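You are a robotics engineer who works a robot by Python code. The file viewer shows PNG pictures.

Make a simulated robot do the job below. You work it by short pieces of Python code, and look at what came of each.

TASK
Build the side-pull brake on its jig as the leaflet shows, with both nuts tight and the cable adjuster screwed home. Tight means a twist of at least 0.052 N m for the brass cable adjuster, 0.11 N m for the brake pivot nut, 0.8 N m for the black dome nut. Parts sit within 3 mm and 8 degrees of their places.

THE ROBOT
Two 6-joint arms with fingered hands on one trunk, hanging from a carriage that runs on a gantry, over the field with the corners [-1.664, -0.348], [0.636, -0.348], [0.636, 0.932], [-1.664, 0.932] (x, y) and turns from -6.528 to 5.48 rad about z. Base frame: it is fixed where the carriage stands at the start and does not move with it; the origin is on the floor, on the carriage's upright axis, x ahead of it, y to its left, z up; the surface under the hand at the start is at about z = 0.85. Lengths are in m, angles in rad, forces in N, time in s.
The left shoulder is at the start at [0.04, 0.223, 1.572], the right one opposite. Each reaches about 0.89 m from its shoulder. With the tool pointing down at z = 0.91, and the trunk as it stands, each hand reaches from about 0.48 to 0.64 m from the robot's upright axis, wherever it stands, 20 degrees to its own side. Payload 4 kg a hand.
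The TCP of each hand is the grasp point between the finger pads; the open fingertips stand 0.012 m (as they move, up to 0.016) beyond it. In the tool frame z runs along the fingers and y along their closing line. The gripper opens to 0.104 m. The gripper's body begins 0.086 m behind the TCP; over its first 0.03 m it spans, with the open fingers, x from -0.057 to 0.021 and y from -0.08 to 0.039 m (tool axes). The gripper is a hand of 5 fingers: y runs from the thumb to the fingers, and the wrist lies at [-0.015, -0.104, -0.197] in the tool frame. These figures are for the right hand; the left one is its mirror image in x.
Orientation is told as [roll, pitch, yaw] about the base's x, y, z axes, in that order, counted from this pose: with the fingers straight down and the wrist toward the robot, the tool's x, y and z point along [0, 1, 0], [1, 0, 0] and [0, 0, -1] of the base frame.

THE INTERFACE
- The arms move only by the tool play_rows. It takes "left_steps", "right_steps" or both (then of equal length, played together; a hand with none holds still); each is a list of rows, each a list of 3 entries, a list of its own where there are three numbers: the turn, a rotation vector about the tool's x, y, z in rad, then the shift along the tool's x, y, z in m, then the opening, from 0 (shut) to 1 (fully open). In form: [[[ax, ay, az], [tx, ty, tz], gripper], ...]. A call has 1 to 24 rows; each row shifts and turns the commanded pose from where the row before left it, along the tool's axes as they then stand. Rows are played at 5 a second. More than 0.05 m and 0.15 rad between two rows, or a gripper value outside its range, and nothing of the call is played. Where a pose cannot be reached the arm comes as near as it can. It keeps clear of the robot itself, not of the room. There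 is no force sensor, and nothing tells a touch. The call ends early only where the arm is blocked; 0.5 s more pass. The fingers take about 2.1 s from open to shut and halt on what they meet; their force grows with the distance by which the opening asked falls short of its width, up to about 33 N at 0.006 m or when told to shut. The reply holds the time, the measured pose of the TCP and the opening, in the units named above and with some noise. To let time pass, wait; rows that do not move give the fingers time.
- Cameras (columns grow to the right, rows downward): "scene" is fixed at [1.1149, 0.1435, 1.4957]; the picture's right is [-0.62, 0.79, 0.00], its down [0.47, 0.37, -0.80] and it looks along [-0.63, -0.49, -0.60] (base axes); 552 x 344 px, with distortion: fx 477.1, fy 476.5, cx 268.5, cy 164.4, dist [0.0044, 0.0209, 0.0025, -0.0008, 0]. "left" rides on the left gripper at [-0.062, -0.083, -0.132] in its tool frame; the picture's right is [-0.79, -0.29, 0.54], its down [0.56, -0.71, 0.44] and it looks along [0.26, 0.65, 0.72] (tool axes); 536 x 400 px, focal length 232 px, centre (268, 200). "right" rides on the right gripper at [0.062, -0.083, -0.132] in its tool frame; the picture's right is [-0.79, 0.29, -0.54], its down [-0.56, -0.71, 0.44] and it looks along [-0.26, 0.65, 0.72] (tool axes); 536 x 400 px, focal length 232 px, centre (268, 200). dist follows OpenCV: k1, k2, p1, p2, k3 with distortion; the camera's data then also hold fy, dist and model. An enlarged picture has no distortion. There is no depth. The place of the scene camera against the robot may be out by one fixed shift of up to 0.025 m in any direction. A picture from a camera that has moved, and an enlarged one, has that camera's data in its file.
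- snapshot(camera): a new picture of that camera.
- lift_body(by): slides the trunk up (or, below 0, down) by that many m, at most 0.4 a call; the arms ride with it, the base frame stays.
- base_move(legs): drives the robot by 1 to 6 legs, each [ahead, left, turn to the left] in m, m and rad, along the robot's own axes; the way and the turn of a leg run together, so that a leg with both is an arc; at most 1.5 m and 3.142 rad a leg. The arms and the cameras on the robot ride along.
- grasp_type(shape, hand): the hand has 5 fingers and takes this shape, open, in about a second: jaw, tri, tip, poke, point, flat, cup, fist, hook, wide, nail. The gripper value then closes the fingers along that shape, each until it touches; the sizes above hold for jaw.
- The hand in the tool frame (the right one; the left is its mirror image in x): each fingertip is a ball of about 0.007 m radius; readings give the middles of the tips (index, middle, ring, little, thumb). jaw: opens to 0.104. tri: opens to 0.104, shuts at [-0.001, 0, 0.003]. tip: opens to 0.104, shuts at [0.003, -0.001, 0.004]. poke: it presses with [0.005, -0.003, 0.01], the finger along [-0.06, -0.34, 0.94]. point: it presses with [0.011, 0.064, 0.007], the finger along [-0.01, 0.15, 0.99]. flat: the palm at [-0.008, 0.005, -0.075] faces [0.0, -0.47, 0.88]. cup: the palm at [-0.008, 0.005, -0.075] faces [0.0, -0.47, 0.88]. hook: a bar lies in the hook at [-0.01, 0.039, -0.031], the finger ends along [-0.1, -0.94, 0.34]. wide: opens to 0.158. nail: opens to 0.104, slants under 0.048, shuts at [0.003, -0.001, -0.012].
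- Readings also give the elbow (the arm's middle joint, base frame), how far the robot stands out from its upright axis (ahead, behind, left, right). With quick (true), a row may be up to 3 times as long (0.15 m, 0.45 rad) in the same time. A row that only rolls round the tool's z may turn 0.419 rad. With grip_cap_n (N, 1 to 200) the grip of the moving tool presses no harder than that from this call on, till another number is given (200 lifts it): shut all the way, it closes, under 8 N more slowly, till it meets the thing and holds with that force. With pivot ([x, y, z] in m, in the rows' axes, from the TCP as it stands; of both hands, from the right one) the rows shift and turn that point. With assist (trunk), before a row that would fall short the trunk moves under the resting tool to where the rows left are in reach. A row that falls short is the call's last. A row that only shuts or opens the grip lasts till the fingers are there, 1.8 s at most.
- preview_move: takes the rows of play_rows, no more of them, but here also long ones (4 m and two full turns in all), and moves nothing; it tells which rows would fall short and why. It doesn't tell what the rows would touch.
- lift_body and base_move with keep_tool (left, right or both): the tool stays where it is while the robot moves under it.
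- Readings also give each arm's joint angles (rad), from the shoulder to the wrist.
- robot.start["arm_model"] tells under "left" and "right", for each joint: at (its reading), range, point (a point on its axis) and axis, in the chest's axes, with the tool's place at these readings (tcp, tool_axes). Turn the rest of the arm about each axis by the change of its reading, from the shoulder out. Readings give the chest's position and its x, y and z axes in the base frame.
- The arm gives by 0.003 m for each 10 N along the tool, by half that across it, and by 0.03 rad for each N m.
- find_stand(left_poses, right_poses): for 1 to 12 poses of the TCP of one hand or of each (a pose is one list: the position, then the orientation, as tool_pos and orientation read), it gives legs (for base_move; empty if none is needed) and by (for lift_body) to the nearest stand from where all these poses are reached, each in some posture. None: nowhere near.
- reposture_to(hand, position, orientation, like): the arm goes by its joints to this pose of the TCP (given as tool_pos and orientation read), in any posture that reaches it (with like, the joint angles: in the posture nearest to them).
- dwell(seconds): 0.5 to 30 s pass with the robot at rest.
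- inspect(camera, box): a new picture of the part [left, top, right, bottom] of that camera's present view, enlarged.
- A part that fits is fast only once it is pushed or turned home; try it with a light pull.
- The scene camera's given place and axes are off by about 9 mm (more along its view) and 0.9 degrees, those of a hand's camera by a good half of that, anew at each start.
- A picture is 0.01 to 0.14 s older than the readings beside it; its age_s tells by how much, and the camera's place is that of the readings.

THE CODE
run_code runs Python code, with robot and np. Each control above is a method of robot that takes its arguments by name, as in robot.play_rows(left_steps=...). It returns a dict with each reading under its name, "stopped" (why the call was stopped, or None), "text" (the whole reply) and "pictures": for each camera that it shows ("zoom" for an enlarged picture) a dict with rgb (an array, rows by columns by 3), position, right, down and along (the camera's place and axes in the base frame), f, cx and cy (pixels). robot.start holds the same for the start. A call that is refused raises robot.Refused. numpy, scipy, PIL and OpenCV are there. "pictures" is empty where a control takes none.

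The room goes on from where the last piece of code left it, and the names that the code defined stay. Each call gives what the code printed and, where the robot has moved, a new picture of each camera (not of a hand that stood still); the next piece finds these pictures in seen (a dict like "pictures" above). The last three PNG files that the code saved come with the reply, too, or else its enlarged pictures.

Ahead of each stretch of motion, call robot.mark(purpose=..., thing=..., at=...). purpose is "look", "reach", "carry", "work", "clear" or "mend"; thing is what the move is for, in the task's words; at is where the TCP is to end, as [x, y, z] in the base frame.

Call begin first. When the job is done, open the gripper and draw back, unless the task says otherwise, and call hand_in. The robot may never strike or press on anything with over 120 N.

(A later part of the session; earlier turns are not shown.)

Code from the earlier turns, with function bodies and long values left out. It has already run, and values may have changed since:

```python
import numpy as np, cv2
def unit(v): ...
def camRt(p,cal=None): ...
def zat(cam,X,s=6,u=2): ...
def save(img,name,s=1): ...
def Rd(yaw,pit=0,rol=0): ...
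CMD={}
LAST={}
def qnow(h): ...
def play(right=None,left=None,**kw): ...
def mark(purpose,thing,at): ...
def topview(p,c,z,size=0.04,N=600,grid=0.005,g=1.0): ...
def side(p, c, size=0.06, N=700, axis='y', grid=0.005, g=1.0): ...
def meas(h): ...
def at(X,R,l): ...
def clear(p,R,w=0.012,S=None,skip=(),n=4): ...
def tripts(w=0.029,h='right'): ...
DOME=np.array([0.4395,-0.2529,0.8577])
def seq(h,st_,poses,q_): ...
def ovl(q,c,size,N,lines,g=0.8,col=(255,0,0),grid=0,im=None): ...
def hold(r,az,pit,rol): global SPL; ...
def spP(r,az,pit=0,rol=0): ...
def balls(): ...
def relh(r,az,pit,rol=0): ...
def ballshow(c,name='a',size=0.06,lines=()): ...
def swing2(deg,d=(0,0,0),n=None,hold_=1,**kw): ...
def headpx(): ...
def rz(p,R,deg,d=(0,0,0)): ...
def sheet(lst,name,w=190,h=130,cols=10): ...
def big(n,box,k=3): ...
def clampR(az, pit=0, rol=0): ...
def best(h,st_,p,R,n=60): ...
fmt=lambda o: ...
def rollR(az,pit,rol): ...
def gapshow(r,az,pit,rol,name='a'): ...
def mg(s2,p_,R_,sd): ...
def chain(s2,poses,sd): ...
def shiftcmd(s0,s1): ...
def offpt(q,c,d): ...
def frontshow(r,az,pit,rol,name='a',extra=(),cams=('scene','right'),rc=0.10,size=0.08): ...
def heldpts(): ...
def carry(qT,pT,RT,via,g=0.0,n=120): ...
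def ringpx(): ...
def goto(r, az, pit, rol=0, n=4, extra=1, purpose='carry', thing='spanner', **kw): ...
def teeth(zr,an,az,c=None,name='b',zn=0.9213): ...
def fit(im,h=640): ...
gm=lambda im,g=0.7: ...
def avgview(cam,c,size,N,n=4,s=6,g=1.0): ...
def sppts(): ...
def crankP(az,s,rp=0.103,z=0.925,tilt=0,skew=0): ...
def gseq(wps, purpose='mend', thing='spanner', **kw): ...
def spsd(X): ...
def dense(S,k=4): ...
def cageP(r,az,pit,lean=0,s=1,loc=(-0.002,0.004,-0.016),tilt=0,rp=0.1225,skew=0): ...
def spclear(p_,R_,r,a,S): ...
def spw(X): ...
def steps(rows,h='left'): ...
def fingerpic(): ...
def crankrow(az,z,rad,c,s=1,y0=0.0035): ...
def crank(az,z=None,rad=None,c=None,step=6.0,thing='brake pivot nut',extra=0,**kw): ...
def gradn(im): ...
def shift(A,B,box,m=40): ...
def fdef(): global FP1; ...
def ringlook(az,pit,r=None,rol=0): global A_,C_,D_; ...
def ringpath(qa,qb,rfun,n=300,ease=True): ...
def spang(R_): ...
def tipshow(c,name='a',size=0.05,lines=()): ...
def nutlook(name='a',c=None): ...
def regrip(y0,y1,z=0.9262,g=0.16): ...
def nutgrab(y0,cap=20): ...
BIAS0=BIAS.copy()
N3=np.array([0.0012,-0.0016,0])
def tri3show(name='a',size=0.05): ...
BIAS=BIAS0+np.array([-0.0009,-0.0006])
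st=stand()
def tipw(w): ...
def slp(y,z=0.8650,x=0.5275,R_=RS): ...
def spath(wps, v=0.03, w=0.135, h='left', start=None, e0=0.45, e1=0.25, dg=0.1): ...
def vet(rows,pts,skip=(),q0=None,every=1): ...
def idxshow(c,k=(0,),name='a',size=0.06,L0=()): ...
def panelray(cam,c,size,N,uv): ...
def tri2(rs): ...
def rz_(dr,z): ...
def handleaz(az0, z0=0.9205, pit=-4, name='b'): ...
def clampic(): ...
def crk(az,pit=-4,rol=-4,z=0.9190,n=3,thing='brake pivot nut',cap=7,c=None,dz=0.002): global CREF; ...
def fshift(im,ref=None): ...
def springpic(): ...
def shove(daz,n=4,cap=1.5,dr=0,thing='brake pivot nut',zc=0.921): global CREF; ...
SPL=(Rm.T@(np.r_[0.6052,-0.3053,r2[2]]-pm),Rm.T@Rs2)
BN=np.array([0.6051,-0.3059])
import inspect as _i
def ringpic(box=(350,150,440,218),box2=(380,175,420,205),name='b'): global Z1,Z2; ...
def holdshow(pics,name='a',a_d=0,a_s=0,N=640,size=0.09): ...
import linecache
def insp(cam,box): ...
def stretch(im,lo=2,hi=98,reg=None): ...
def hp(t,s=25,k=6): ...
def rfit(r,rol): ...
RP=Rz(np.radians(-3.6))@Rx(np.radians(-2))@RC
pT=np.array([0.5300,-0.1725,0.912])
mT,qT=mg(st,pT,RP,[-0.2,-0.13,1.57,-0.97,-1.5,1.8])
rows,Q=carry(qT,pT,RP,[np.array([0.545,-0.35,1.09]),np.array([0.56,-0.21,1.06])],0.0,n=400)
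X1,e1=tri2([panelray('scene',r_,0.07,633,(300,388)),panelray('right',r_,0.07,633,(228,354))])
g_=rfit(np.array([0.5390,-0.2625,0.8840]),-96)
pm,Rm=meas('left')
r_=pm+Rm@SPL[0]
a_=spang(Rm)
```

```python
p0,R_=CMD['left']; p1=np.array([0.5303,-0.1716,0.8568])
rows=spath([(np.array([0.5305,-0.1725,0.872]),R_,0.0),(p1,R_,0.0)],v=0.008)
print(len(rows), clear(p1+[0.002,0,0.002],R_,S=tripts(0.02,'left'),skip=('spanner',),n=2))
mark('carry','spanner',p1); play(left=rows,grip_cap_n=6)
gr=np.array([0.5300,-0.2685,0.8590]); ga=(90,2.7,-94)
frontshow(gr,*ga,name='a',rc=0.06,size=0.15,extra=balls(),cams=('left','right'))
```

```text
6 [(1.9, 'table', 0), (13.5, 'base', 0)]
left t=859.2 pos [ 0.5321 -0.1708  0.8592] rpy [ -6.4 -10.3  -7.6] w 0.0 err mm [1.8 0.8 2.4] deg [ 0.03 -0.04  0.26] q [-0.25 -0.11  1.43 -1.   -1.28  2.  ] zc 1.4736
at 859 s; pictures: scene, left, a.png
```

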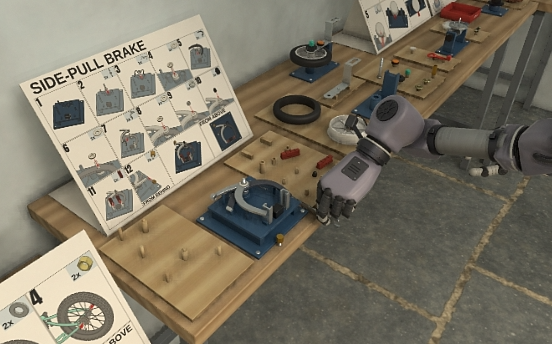

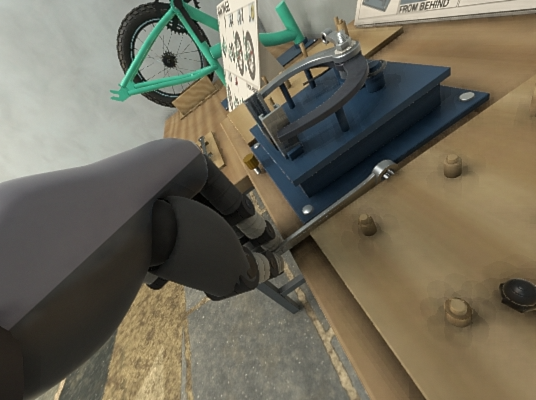

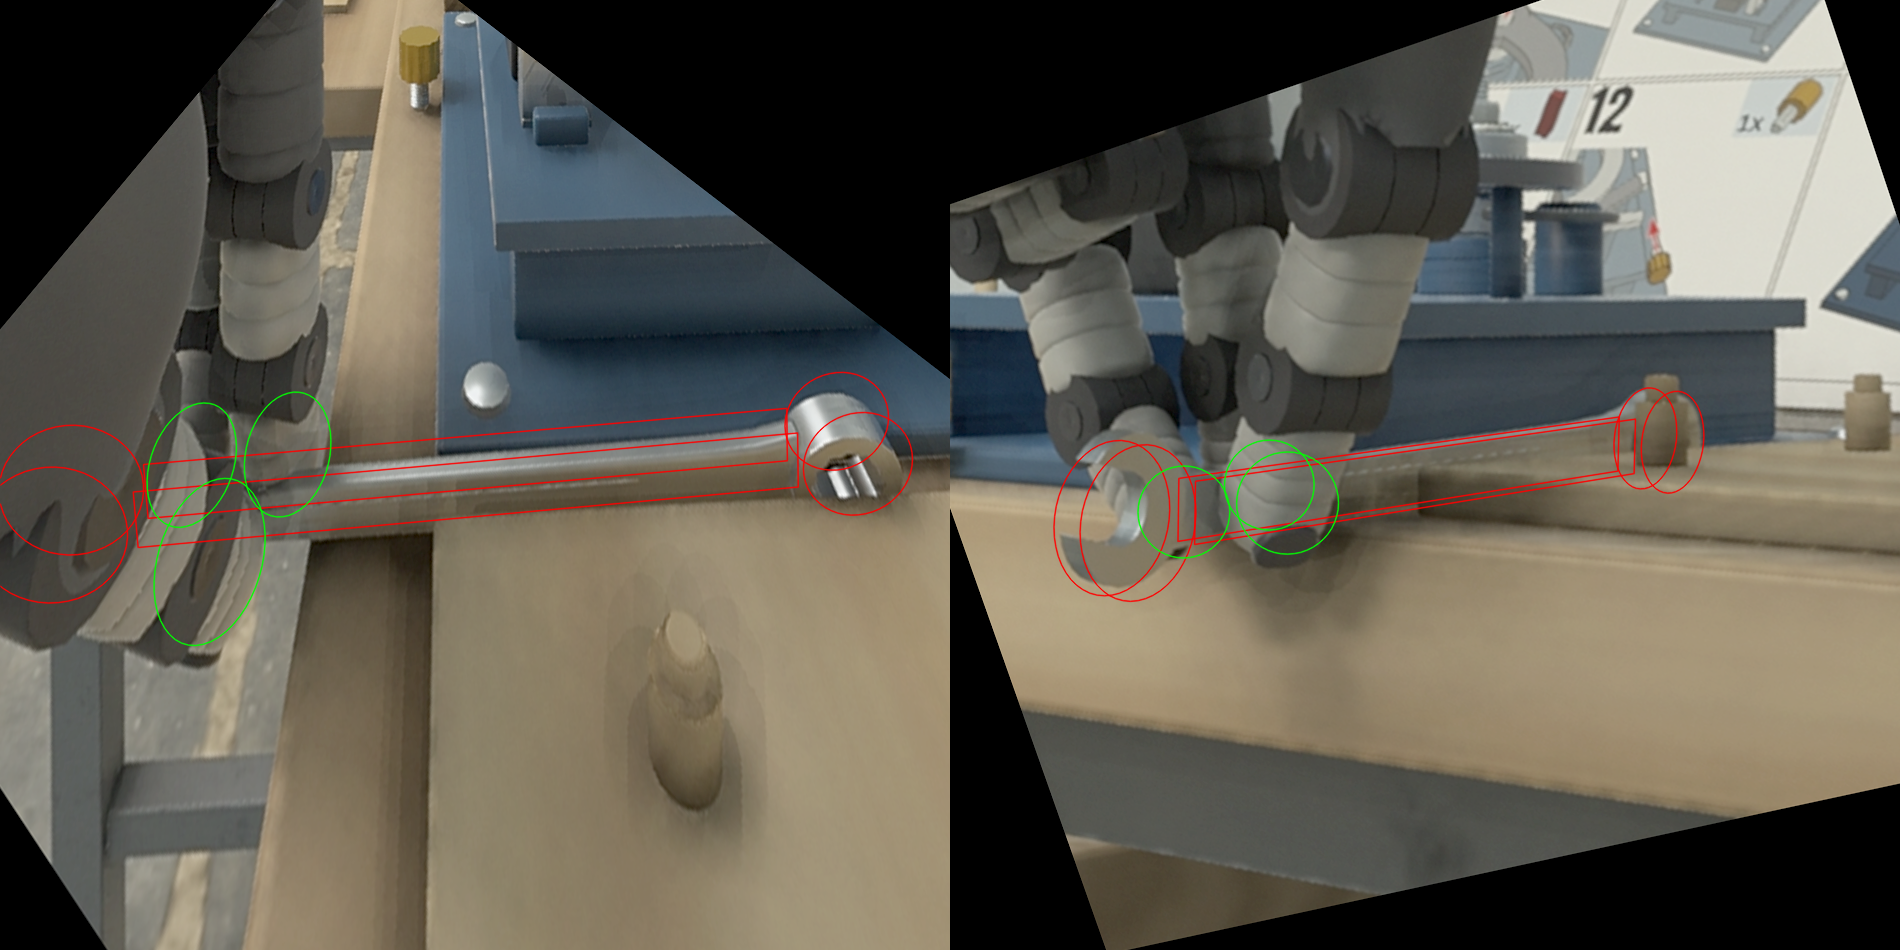

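```python
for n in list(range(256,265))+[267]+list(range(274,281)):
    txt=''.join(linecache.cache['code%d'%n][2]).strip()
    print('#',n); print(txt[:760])
c=np.r_[DOME[:2],0.8645]
Dl=zat('left',c,6,2); Ds=zat('scene',c,6,3); Dr=zat('right',c,6,3)
save(np.hstack([side(Ds,c,0.03,640,'v',grid=0.002,g=0.5),side(Dr,c,0.03,640,'v',grid=0.002,g=0.5),topview(Dl,c,0.8637,0.03,640,0.002,0.45)]),'a')
```

```text
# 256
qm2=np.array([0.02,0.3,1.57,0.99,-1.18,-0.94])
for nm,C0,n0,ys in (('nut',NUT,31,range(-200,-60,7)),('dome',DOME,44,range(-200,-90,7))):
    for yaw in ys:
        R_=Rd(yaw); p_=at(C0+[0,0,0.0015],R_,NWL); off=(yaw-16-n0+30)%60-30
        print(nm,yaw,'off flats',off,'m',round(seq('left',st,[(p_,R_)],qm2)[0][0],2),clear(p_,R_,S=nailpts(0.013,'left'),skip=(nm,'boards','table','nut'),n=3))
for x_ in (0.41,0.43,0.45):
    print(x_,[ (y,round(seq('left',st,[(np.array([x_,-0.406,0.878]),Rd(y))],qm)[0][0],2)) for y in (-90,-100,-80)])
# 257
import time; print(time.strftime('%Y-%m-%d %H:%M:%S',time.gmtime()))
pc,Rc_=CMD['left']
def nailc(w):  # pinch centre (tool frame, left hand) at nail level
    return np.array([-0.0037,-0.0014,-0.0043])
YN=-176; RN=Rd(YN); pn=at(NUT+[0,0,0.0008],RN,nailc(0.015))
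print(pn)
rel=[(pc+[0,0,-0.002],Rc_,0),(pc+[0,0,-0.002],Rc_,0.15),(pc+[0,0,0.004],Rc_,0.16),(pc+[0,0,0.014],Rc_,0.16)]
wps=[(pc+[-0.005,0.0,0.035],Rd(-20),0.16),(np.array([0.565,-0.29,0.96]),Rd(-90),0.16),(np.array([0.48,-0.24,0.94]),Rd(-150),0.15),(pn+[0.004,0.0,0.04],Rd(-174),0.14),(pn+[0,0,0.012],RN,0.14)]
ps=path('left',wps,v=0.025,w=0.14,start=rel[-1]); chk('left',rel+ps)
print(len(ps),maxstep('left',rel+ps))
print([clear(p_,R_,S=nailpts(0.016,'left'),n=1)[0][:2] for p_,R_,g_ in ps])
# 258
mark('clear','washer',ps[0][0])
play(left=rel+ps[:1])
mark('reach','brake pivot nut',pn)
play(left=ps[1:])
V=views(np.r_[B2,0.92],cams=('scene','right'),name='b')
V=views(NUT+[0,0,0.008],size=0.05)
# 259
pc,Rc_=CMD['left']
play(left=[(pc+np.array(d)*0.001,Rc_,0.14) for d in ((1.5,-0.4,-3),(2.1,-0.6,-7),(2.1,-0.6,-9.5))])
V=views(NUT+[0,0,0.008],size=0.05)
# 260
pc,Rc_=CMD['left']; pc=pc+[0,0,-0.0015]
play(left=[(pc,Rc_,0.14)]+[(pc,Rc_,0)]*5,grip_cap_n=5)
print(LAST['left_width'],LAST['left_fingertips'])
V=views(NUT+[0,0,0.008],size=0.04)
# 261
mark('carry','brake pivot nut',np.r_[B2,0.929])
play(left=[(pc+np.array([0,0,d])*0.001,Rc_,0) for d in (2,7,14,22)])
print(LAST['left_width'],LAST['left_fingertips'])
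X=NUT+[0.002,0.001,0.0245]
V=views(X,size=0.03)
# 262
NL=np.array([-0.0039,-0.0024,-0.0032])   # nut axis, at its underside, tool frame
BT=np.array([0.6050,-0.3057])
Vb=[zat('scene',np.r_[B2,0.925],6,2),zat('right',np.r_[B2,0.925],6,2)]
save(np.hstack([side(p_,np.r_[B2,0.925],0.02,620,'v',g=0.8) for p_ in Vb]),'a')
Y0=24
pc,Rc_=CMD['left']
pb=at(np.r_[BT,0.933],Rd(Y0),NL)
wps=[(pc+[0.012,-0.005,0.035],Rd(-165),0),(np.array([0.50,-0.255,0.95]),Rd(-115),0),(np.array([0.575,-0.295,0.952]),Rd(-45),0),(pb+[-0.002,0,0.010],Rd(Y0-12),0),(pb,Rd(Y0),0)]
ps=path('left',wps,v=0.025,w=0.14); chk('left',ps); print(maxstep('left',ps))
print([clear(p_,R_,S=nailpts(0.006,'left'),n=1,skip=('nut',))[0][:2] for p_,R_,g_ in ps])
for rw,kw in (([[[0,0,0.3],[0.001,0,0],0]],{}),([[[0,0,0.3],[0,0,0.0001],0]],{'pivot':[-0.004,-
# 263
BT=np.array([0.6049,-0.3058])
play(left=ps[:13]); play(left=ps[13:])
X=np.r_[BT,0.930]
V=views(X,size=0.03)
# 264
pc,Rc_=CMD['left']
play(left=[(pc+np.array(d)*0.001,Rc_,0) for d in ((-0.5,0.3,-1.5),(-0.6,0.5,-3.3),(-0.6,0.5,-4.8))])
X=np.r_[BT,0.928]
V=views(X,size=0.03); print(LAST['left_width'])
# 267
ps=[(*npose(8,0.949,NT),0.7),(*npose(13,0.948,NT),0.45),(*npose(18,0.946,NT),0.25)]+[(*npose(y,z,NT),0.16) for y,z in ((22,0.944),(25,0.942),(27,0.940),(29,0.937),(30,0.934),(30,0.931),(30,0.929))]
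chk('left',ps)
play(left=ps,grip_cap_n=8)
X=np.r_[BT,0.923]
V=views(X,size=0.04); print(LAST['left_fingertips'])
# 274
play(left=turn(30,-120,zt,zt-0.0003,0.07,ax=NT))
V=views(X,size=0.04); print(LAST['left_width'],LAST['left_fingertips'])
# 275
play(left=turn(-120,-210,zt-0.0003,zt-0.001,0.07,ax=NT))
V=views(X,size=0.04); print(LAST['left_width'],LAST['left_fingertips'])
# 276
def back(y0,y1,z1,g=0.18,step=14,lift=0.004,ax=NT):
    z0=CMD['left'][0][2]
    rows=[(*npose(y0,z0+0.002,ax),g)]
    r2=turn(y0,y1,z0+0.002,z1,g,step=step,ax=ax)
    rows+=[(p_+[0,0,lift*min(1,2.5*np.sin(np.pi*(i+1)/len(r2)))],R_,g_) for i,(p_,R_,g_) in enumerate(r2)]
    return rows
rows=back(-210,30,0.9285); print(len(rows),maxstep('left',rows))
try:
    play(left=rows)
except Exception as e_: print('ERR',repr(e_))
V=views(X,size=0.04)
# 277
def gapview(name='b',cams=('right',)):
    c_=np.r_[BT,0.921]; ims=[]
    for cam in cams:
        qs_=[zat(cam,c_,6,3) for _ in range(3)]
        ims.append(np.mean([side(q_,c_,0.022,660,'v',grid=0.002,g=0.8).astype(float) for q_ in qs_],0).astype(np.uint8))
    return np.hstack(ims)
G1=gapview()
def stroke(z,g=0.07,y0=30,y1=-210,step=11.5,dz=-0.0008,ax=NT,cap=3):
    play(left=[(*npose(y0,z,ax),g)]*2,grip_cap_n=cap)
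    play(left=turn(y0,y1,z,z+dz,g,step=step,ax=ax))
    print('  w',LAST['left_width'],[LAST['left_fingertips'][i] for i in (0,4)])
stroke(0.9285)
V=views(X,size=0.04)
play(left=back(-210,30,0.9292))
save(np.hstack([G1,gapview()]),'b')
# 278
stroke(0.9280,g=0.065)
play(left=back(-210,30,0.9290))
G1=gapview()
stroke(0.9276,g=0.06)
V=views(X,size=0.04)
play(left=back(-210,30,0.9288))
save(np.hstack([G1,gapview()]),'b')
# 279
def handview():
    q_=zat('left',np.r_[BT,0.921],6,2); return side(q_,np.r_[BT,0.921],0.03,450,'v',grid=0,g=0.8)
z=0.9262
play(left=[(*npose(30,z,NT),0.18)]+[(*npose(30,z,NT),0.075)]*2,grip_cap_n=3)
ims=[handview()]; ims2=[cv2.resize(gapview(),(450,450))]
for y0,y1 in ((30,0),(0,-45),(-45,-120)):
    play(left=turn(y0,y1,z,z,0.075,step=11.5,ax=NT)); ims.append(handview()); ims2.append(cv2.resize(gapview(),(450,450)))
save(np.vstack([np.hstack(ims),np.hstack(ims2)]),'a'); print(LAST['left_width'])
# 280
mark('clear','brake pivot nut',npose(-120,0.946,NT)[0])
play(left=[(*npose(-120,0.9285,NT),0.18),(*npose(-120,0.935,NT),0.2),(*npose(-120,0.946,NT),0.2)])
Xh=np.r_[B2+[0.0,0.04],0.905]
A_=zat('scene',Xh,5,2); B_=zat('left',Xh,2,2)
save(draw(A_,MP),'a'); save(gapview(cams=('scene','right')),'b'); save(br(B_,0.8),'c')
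at 859 s; pictures: a.png
```

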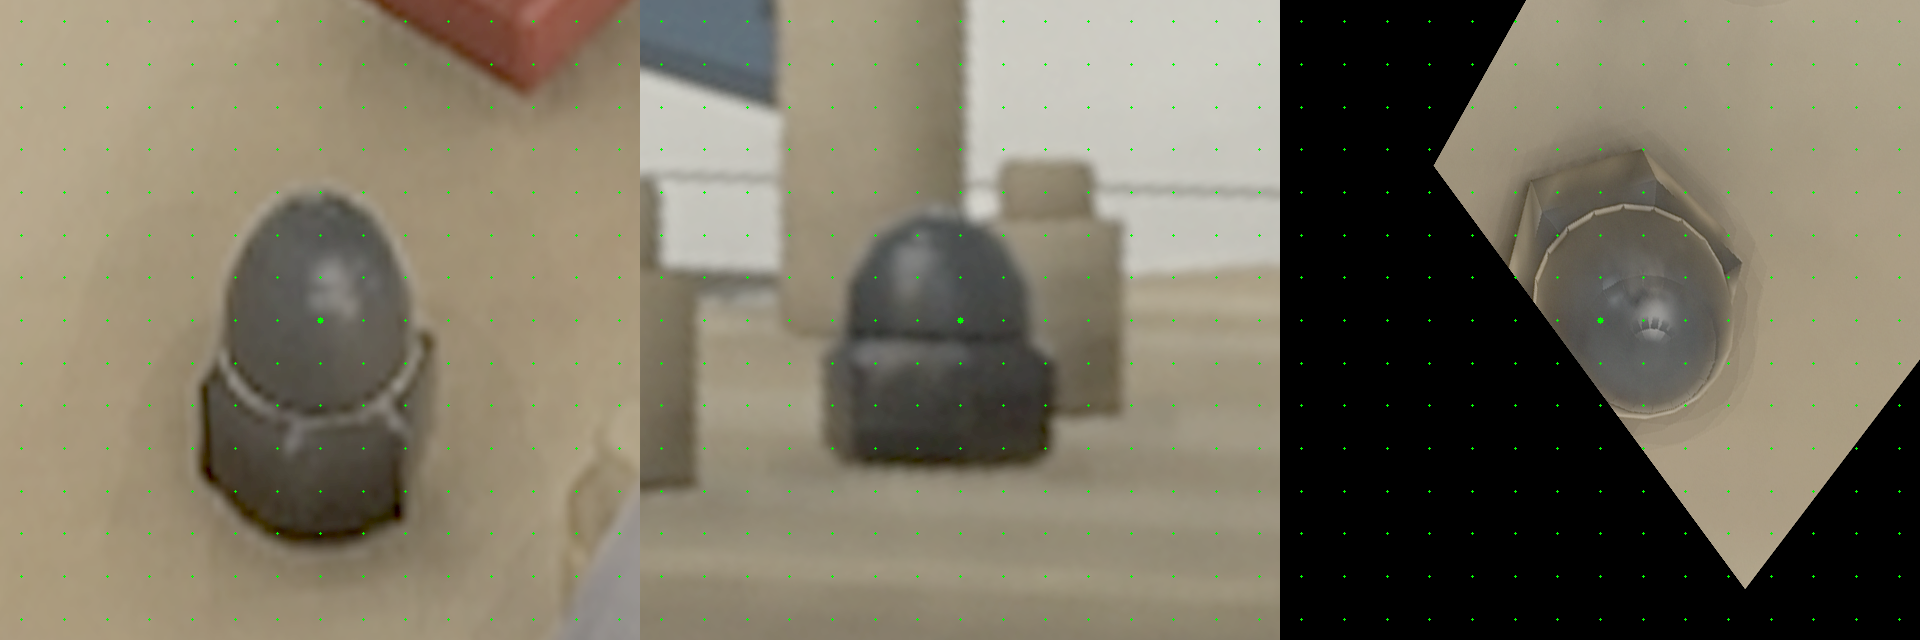

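```python
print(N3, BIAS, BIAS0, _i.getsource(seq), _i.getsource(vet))
DOME=np.array([0.4402,-0.2525,0.8577]); D3=np.array([0.0014,0.0012,0.0118])
qm2=np.array([0.02,0.3,1.57,0.99,-1.18,-0.94])
for yaw in range(-200,-40,15):
    R_=Rd(yaw); p_=at(DOME,R_,D3); m_,q_=mg(st,p_,R_,qm2)
    print(yaw,round(m_,2),q_.round(2),clear(p_,R_,S=tripts(0.020,'left'),skip=('dome','boards','table','spanner'),n=2))
```

```text
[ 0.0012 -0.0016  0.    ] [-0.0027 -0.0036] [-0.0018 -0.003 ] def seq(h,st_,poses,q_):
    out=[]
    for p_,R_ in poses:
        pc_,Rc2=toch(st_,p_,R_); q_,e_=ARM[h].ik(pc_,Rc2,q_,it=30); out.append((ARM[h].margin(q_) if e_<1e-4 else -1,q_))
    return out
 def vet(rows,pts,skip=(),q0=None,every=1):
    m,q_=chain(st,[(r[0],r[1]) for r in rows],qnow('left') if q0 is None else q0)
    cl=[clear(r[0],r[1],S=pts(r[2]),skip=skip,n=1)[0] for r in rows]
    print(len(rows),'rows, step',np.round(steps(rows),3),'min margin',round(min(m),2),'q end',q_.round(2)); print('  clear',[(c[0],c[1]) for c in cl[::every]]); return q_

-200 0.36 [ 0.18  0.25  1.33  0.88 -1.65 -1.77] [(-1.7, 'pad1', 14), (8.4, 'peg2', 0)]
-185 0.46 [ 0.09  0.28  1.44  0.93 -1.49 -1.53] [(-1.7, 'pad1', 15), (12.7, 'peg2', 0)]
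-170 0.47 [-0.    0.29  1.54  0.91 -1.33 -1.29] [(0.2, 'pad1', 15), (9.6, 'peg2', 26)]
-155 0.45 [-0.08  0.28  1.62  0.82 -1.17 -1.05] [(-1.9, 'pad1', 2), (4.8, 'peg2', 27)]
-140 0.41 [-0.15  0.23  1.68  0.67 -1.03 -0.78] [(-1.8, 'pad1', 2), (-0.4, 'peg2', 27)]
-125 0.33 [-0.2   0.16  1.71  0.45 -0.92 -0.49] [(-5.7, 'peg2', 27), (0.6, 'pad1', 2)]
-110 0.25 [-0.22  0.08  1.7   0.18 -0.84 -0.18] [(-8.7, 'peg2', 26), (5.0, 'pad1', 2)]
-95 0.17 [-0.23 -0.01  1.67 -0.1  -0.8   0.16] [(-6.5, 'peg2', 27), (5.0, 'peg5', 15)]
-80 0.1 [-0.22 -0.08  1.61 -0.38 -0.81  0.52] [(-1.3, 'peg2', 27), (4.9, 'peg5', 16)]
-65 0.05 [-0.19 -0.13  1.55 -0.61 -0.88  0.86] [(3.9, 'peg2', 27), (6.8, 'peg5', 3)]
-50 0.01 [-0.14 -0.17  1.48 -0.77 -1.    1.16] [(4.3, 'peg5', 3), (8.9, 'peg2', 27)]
at 859 s; pictures: none, as the robot has not moved
```

```python
for yaw in (-56,-60,-64):
    R_=Rd(yaw); p_=at(DOME,R_,D3); m_,q_=mg(st,p_,R_,qnow('left'))
    print(yaw,round(m_,3),clear(p_,R_,S=tripts(0.019,'left'),skip=('dome','boards','table','spanner'),n=3),clear(p_,R_,S=tripts(0.006,'left'),skip=('dome','boards','table','spanner'),n=2))
YD=-60; RDm=Rd(YD); pD=at(DOME,RDm,D3); OFFS=np.array([0.0025,0.0025,0.0015])
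p0,R_=CMD['left']
rel=[(p0,R_,0.10),(p0,R_,0.2),(p0+[0,0.001,0.004],R_,0.21),(p0+[0,0.001,0.016],R_,0.21)]
rows=rel+spath([(p0+[-0.004,-0.004,0.045],Rd(-16,-7),0.21),(np.array([0.485,-0.222,0.922]),Rd(-42,-2),0.20),(pD-OFFS+[0.002,0.002,0.036],Rd(-58),0.19),(pD-OFFS+[0,0,0.017],RDm,0.19)],v=0.022,start=rel[-1])
vet(rows,lambda g:tripts(g*0.1,'left'),skip=('spanner','dome'))
```

```text
-56 0.021 [(5.2, 'peg5', 3), (6.8, 'peg2', 27), (15.7, 'pad1', 26)] [(6.0, 'peg2', 27), (9.4, 'peg5', 3)]
-60 0.032 [(5.5, 'peg2', 27), (5.9, 'peg5', 3), (17.0, 'pad1', 26)] [(5.0, 'peg2', 27), (10.0, 'peg5', 3)]
-64 0.043 [(4.2, 'peg2', 27), (6.8, 'peg5', 3), (18.2, 'pad1', 26)] [(4.0, 'peg2', 27), (10.8, 'peg5', 3)]
15 rows, step [0.021 0.129] min margin 0.01 q end [-0.17 -0.16  1.58 -0.67 -0.96  0.93]
  clear [(-0.8, 'table'), (-0.1, 'table'), (4.1, 'table'), (13.9, 'table'), (22.1, 'table'), (24.2, 'plate'), (26.2, 'plate'), (33.1, 'darkarm'), (38.7, 'peg1'), (39.7, 'peg1'), (36.9, 'peg2'), (30.5, 'peg2'), (23.1, 'peg2'), (14.9, 'peg2'), (11.8, 'peg2')]
at 859 s; pictures: none, as the robot has not moved
```

```python
YD=-62; RDm=Rd(YD); pD=at(DOME,RDm,D3)
rows=rel+spath([(p0+[-0.002,-0.002,0.042],Rd(-24,-6),0.21),(np.array([0.490,-0.222,0.914]),Rd(-54,-1),0.20),(pD-OFFS+[0.003,0.002,0.034],Rd(-63),0.19),(pD-OFFS+[0,0,0.017],RDm,0.19)],v=0.022,start=rel[-1])
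vet(rows,lambda g:tripts(g*0.1,'left'),skip=('spanner','dome'))
mark('clear','spanner',rows[5][0]); play(left=rows[:5],grip_cap_n=5)
mark('reach','black dome nut',pD); play(left=rows[5:])
def domelook(c,size=0.05,cams=('scene','right','left'),name='a',L=()):
    ims=[]; t=np.linspace(0,2*np.pi,49)[:,None]; N=1900//len(cams)
    for cam in cams:
        q_=zat(cam,c,6 if cam!='left' else 4,2); o=camRt(q_)[1]; L2=[]
        for x,r_ in zip(balls(),(0.0068,0.0068,0.0075)):
            d=unit(x-o); a=unit(np.cross(d,[0,0,1.])); b=np.cross(d,a); L2.append(x+r_*(np.cos(t)*a+np.sin(t)*b))
        im=ovl(q_,c,size,N,list(L),g=0.6); ims.append(ovl(q_,c,size,N,L2,im=im,col=(0,255,0)))
    save(np.hstack(ims),name)
def domemodel(b,R_=np.eye(3)):
    t=np.linspace(0,2*np.pi,49); L=[np.c_[r*np.cos(t),r*np.sin(t),z+0*t] for r,z in ((0.0054,0),(0.0054,0.0055),(0.00435,0.0075))]+[np.array([[0,0,0],[0,0,0.0118]])]
    return [np.array(b)+l@R_.T for l in L]
domelook(DOME+[0,0,0.015],0.06,L=domemodel(DOME))
gr=np.array([0.5300,-0.2685,0.8590]); frontshow(gr,90,2.7,-94,name='b',rc=0.06,size=0.15,cams=('scene','right'))
print(balls().round(4))
```

```text
16 rows, step [0.022 0.132] min margin 0.02 q end [-0.18 -0.15  1.59 -0.64 -0.94  0.88]
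  clear [(-0.8, 'table'), (-0.1, 'table'), (4.1, 'table'), (13.9, 'table'), (19.8, 'table'), (22.6, 'plate'), (22.9, 'plate'), (22.5, 'plate'), (25.4, 'darkarm'), (30.6, 'darkarm'), (31.6, 'peg1'), (32.1, 'peg1'), (26.3, 'peg2'), (21.9, 'peg2'), (14.2, 'peg2'), (11.2, 'peg2')]
left t=861.8 pos [ 0.5317 -0.1684  0.8813] rpy [ -5.   -9.6 -11. ] w 0.0209 err mm [1.5 2.4 2.1] deg [-0.01 -0.02  0.1 ] q [-0.29 -0.12  1.54 -0.97 -1.3   1.87] zc 1.4736
left t=864.4 pos [ 0.4367 -0.2525  0.8876] rpy [ -0.1   0.1 -61.8] w 0.0193 err mm [0.8 2.1 2.6] deg [-0.    0.14  0.24] q [-0.18 -0.15  1.6  -0.63 -0.95  0.88] zc 1.4736
[[ 0.4385 -0.2707  0.8836]
 [ 0.4528 -0.2627  0.883 ]
 [ 0.4283 -0.2364  0.8848]]
at 864 s; pictures: scene, left, a.png, b.png
```

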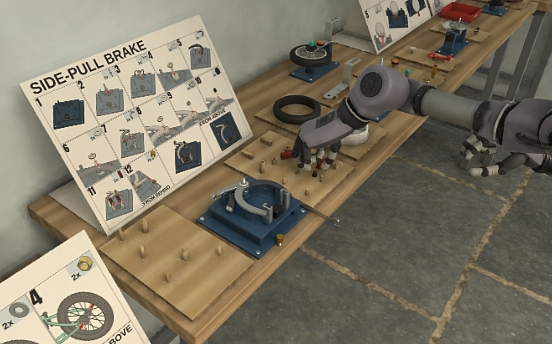

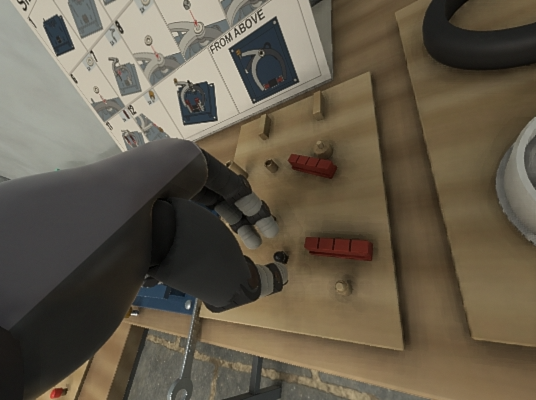

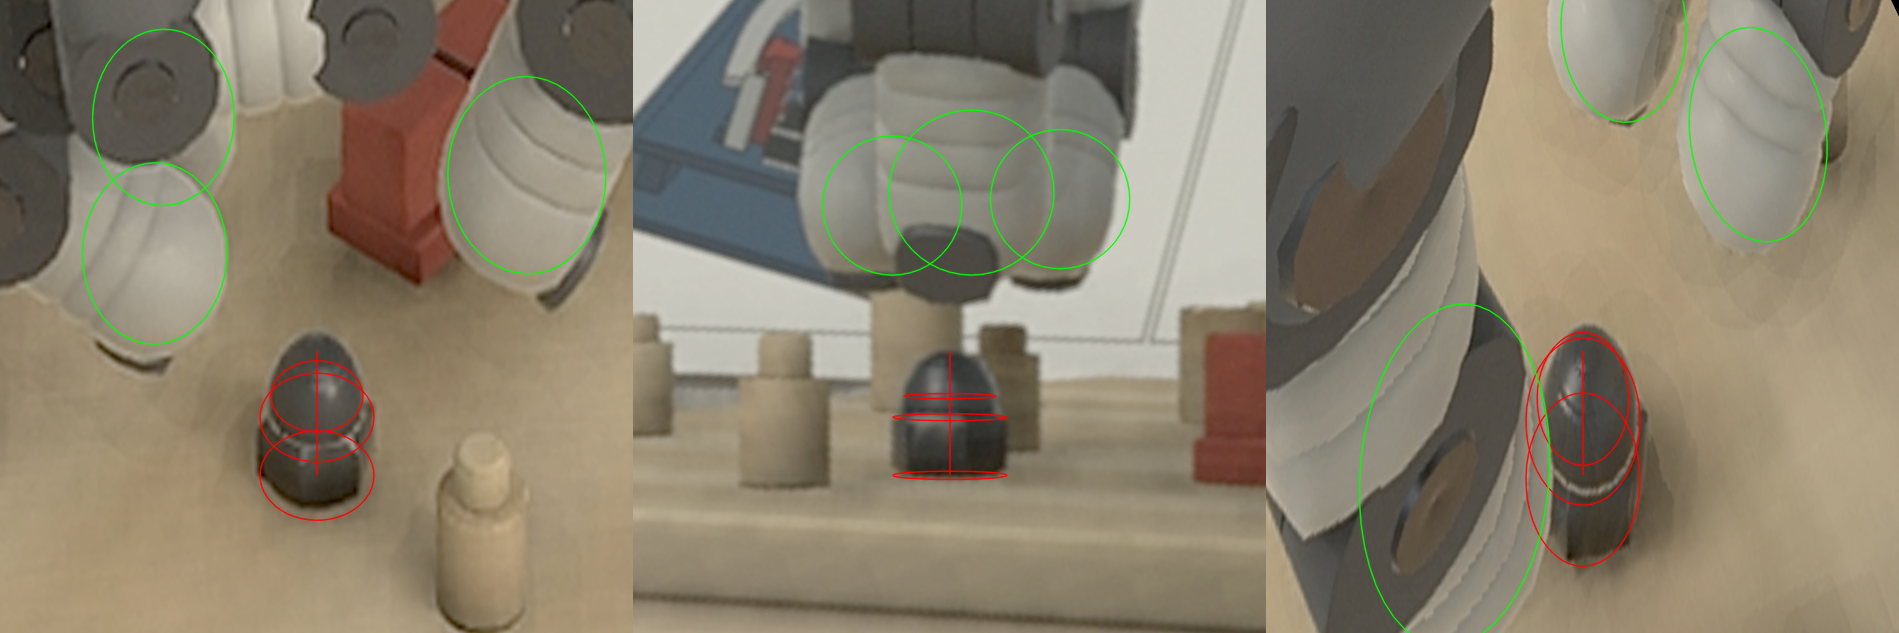

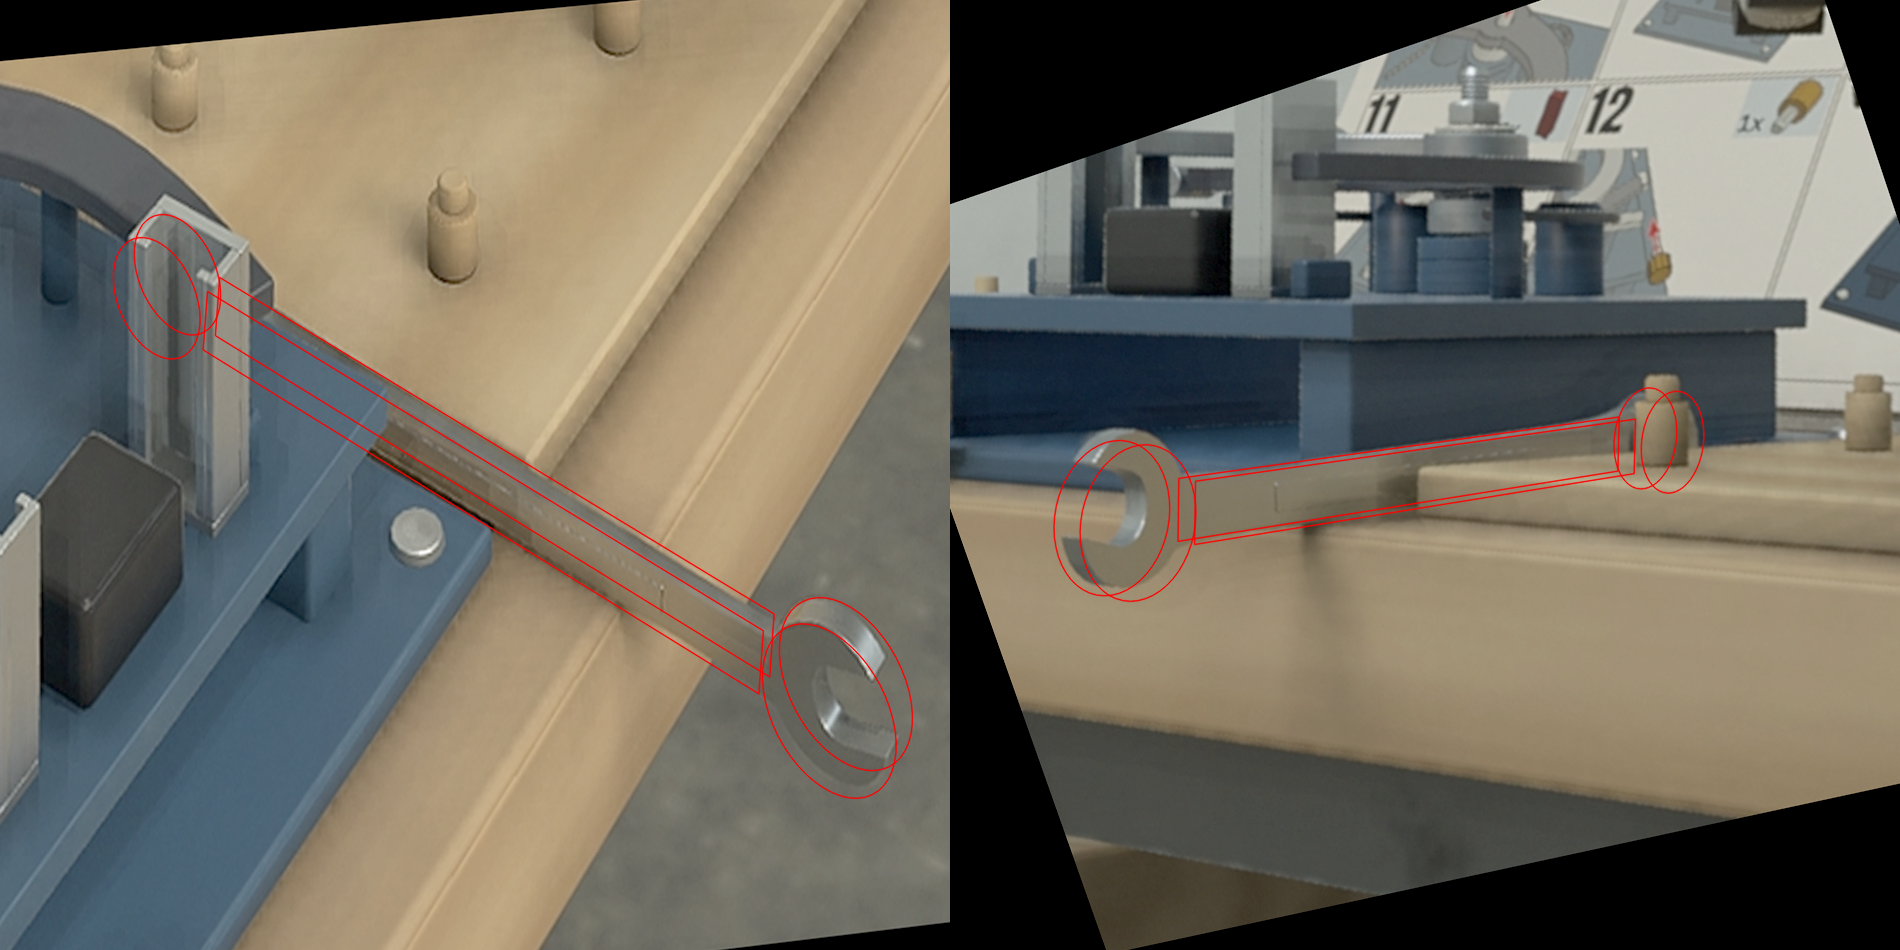

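```python
p0,R_=CMD['left']; p1=p0+np.array([1.0,0.0,-16.0])*0.001
rows=[(p0+(p1-p0)*t,R_,g) for t,g in ((0.3,0.18),(0.65,0.16),(0.9,0.15),(1,0.15))]
mark('reach','black dome nut',p1); play(left=rows,grip_cap_n=4)
domelook(DOME+[0,0,0.010],0.05,L=domemodel(DOME)); print(balls().round(4))
```

```text
left t=865.5 pos [ 0.438  -0.2544  0.8711] rpy [ -0.1   0.1 -61.8] w 0.0166 err mm [1.1 0.2 2.1] deg [0.04 0.12 0.25] q [-0.17 -0.13  1.53 -0.65 -0.91  0.92] zc 1.4736
[[ 0.4383 -0.2698  0.8668]
 [ 0.4536 -0.263   0.8674]
 [ 0.4307 -0.2407  0.8684]]
at 866 s; pictures: scene, left, a.png
```

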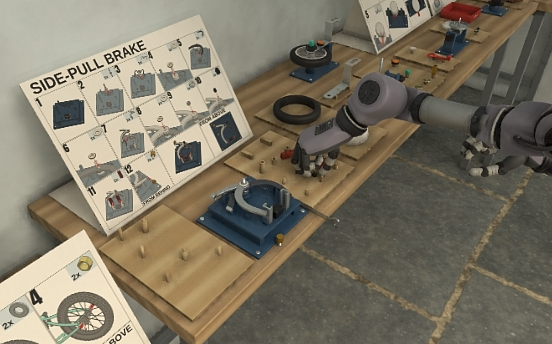

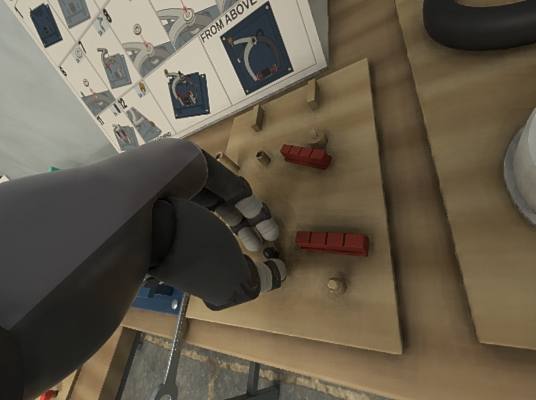

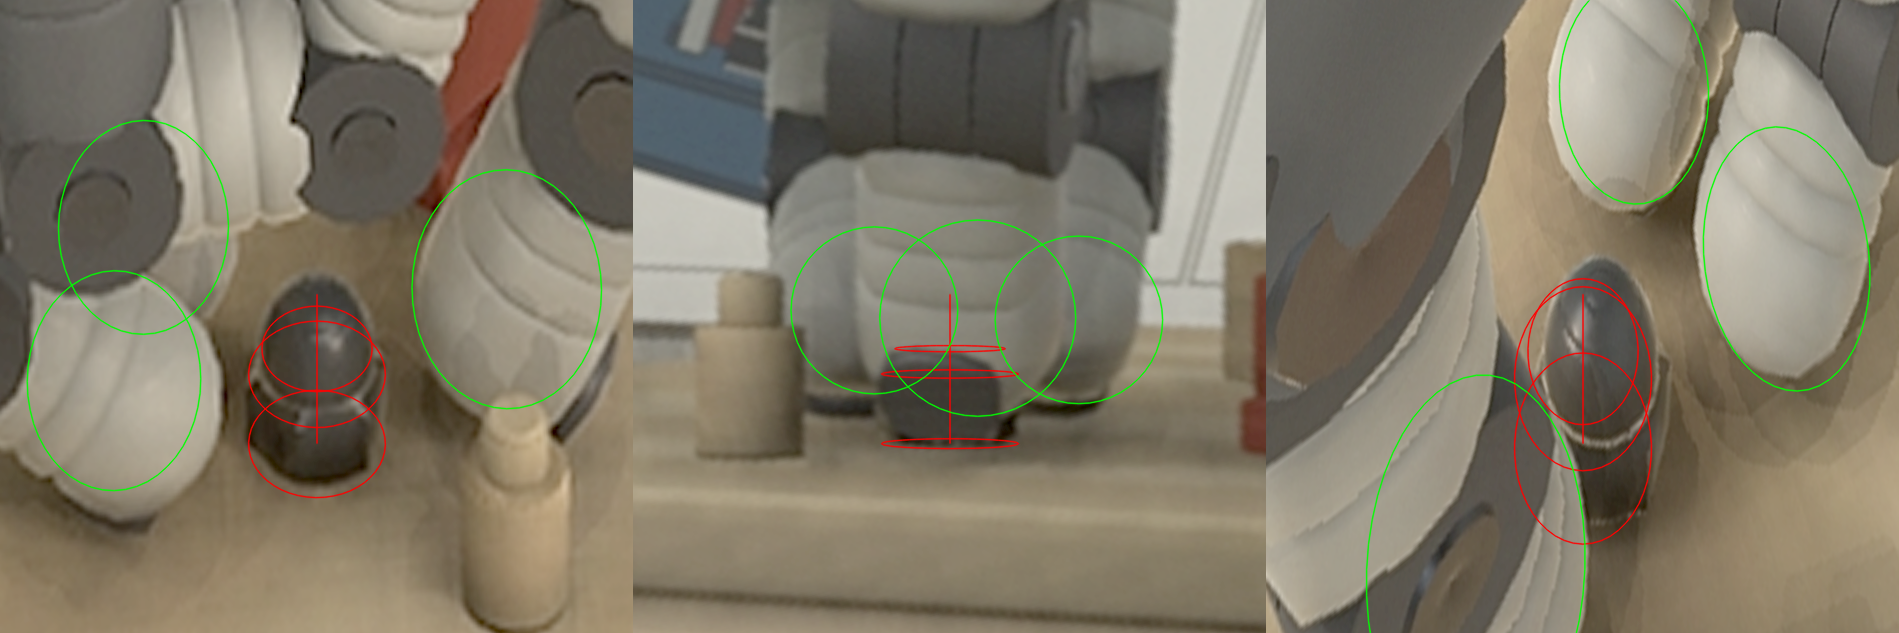

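```python
p0,R_=CMD['left']; p1=p0+np.array([0.5,0.7,-1.2])*0.001
play(left=[(p1,R_,0.12),(p1,R_,0.07),(p1,R_,0.03),(p1,R_,0.03),(p1,R_,0.03)],grip_cap_n=4)
print(LAST['left_width'],[LAST['left_fingertips'][i] for i in (0,1,4)])
domelook(DOME+[0,0,0.010],0.04,L=domemodel(DOME)); print(balls().round(4))
```

```text
left t=867.4 pos [ 0.4387 -0.2531  0.8698] rpy [ -0.1   0.1 -61.8] w 0.0112 err mm [1.3 0.8 2. ] deg [0.06 0.15 0.2 ] q [-0.17 -0.13  1.53 -0.64 -0.9   0.93] zc 1.4736
0.0112 [[-0.0058, 0.0116, 0.0033], [0.0095, 0.0097, 0.0031], [-0.0005, -0.0094, 0.0017]]
[[ 0.4391 -0.266   0.8665]
 [ 0.4516 -0.2571  0.8667]
 [ 0.4338 -0.245   0.8682]]
at 867 s; pictures: scene, left, a.png
```

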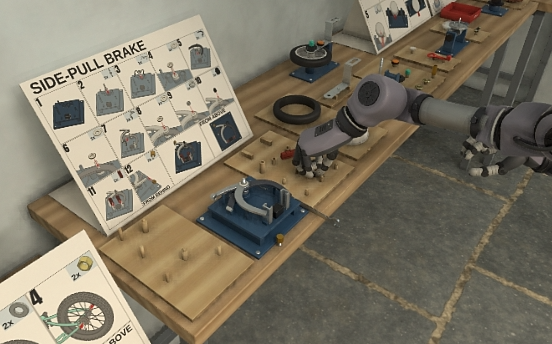

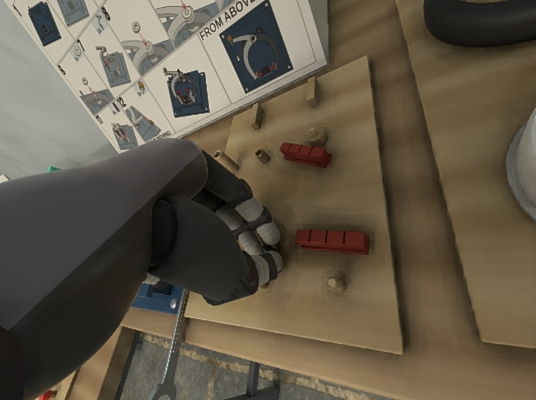

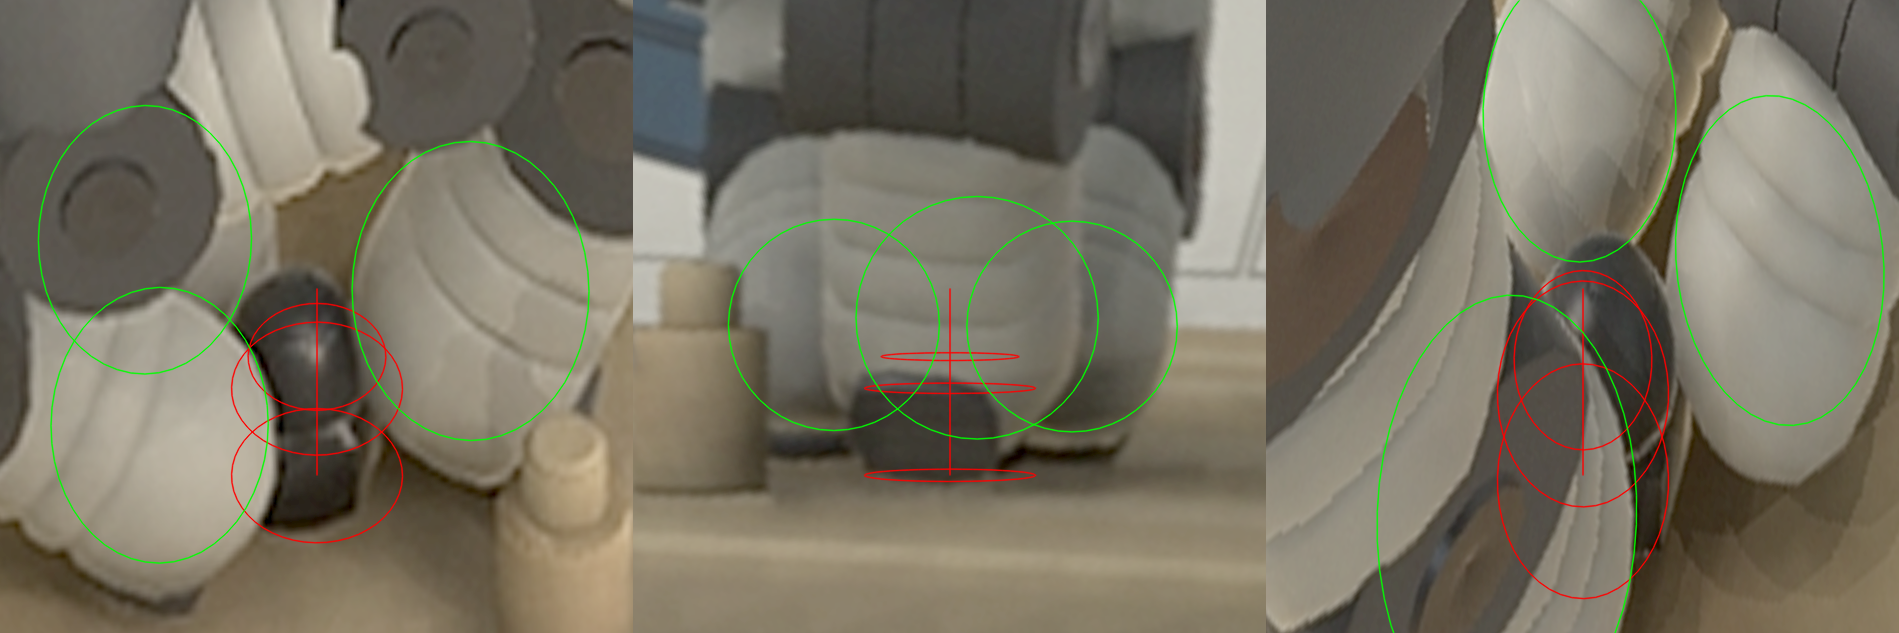

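```python
p0,R_=CMD['left']; mark('carry','black dome nut',np.r_[BN,0.940])
play(left=[(p0+[0,0,d*0.001],R_,0.03) for d in (2,7,14,21,26)],grip_cap_n=4)
print(LAST['left_width'],[LAST['left_fingertips'][i] for i in (0,1,4)])
pm,Rm=meas('left'); D3=np.array([0.0014,0.0020,0.0125]); b_=pm+Rm@D3
domelook(b_+[0,0,0.006],0.04,L=domemodel(b_))
```

```text
left t=868.9 pos [ 0.4386 -0.2514  0.8961] rpy [ -0.2   0.1 -61.7] w 0.0023 err mm [1.2 2.5 2.3] deg [-0.01  0.17  0.25] q [-0.19 -0.15  1.64 -0.62 -0.98  0.86] zc 1.4736
0.0023 [[-0.0059, 0.0092, 0.0047], [0.0097, 0.0084, 0.004], [0.0001, -0.0105, 0.003]]
at 869 s; pictures: scene, left, a.png
```

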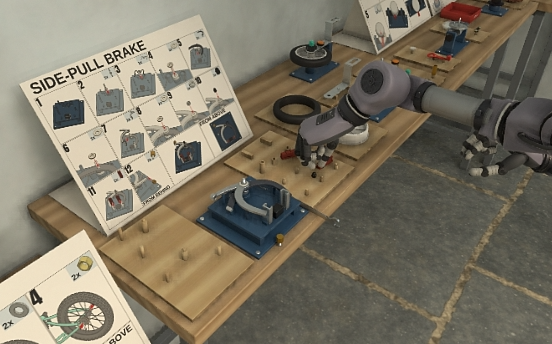

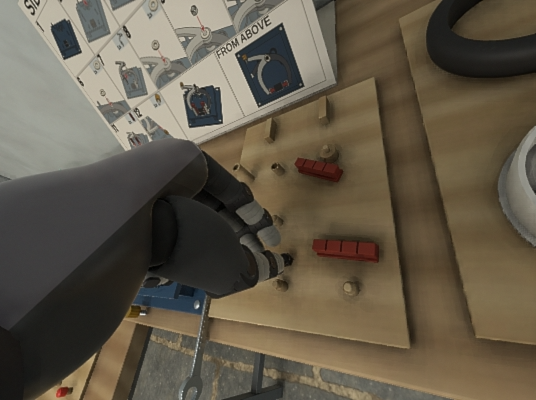

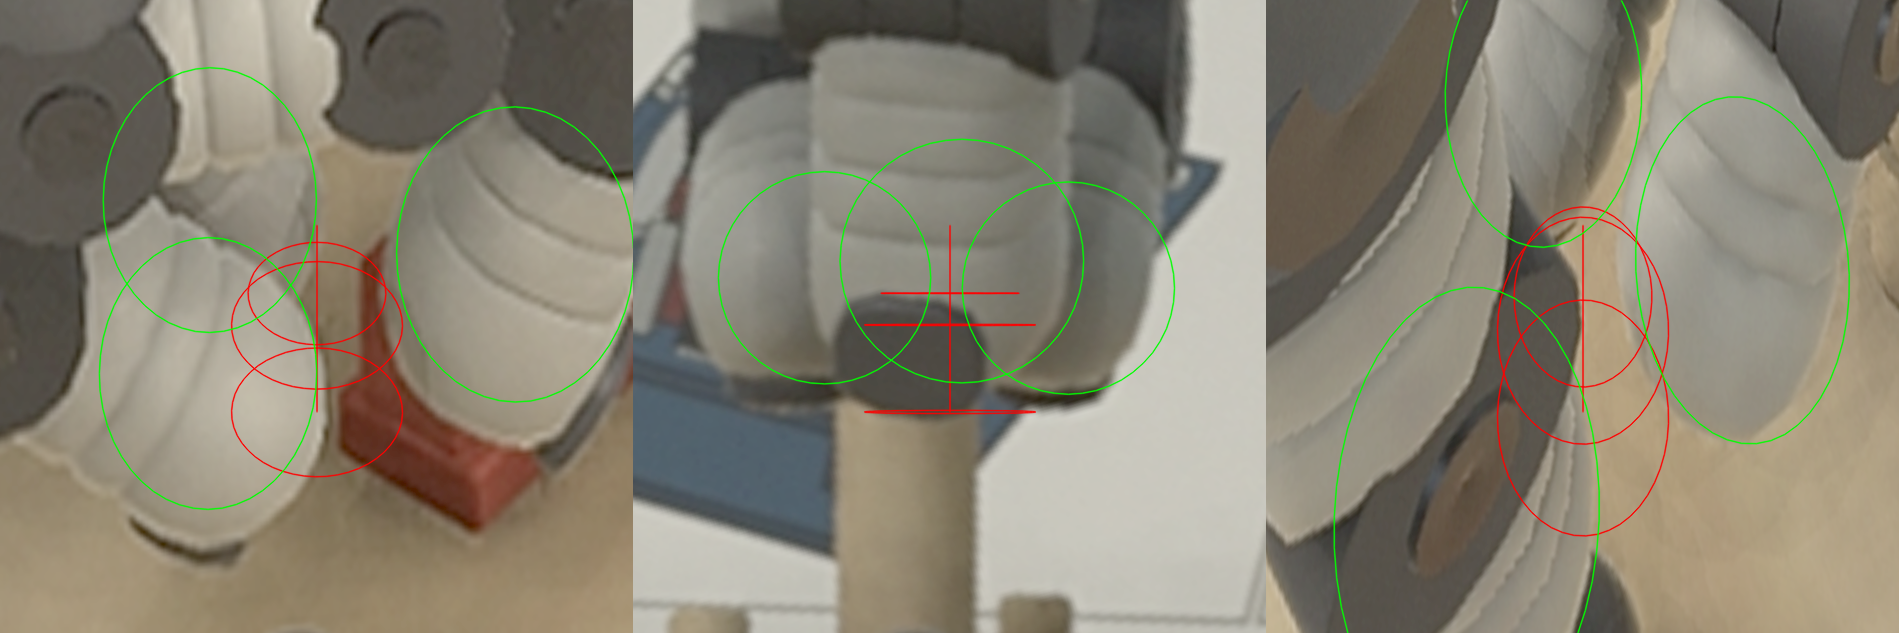

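```python
pup=CMD['left'][0]
mark('mend','black dome nut',p0)
play(left=[(p0+[0,0,0.022],R_,0.14),(p0+[0,-0.0005,0.012],R_,0.15),(p0+[0,0,0.004],R_,0.15),(p0+[0,0,-0.0003],R_,0.15)],grip_cap_n=4)
domelook(DOME+[0,0,0.010],0.04,L=domemodel(DOME)); print(balls().round(4))
```

```text
left t=870.0 pos [ 0.4407 -0.2519  0.8705] rpy [ -0.1   0.1 -61.8] w 0.0162 err mm [3.3 2.  3. ] deg [0.01 0.13 0.19] q [-0.18 -0.13  1.53 -0.64 -0.9   0.93] zc 1.4737
[[ 0.4423 -0.2687  0.8661]
 [ 0.4566 -0.2601  0.8666]
 [ 0.4337 -0.2377  0.8673]]
at 870 s; pictures: scene, left, a.png
```

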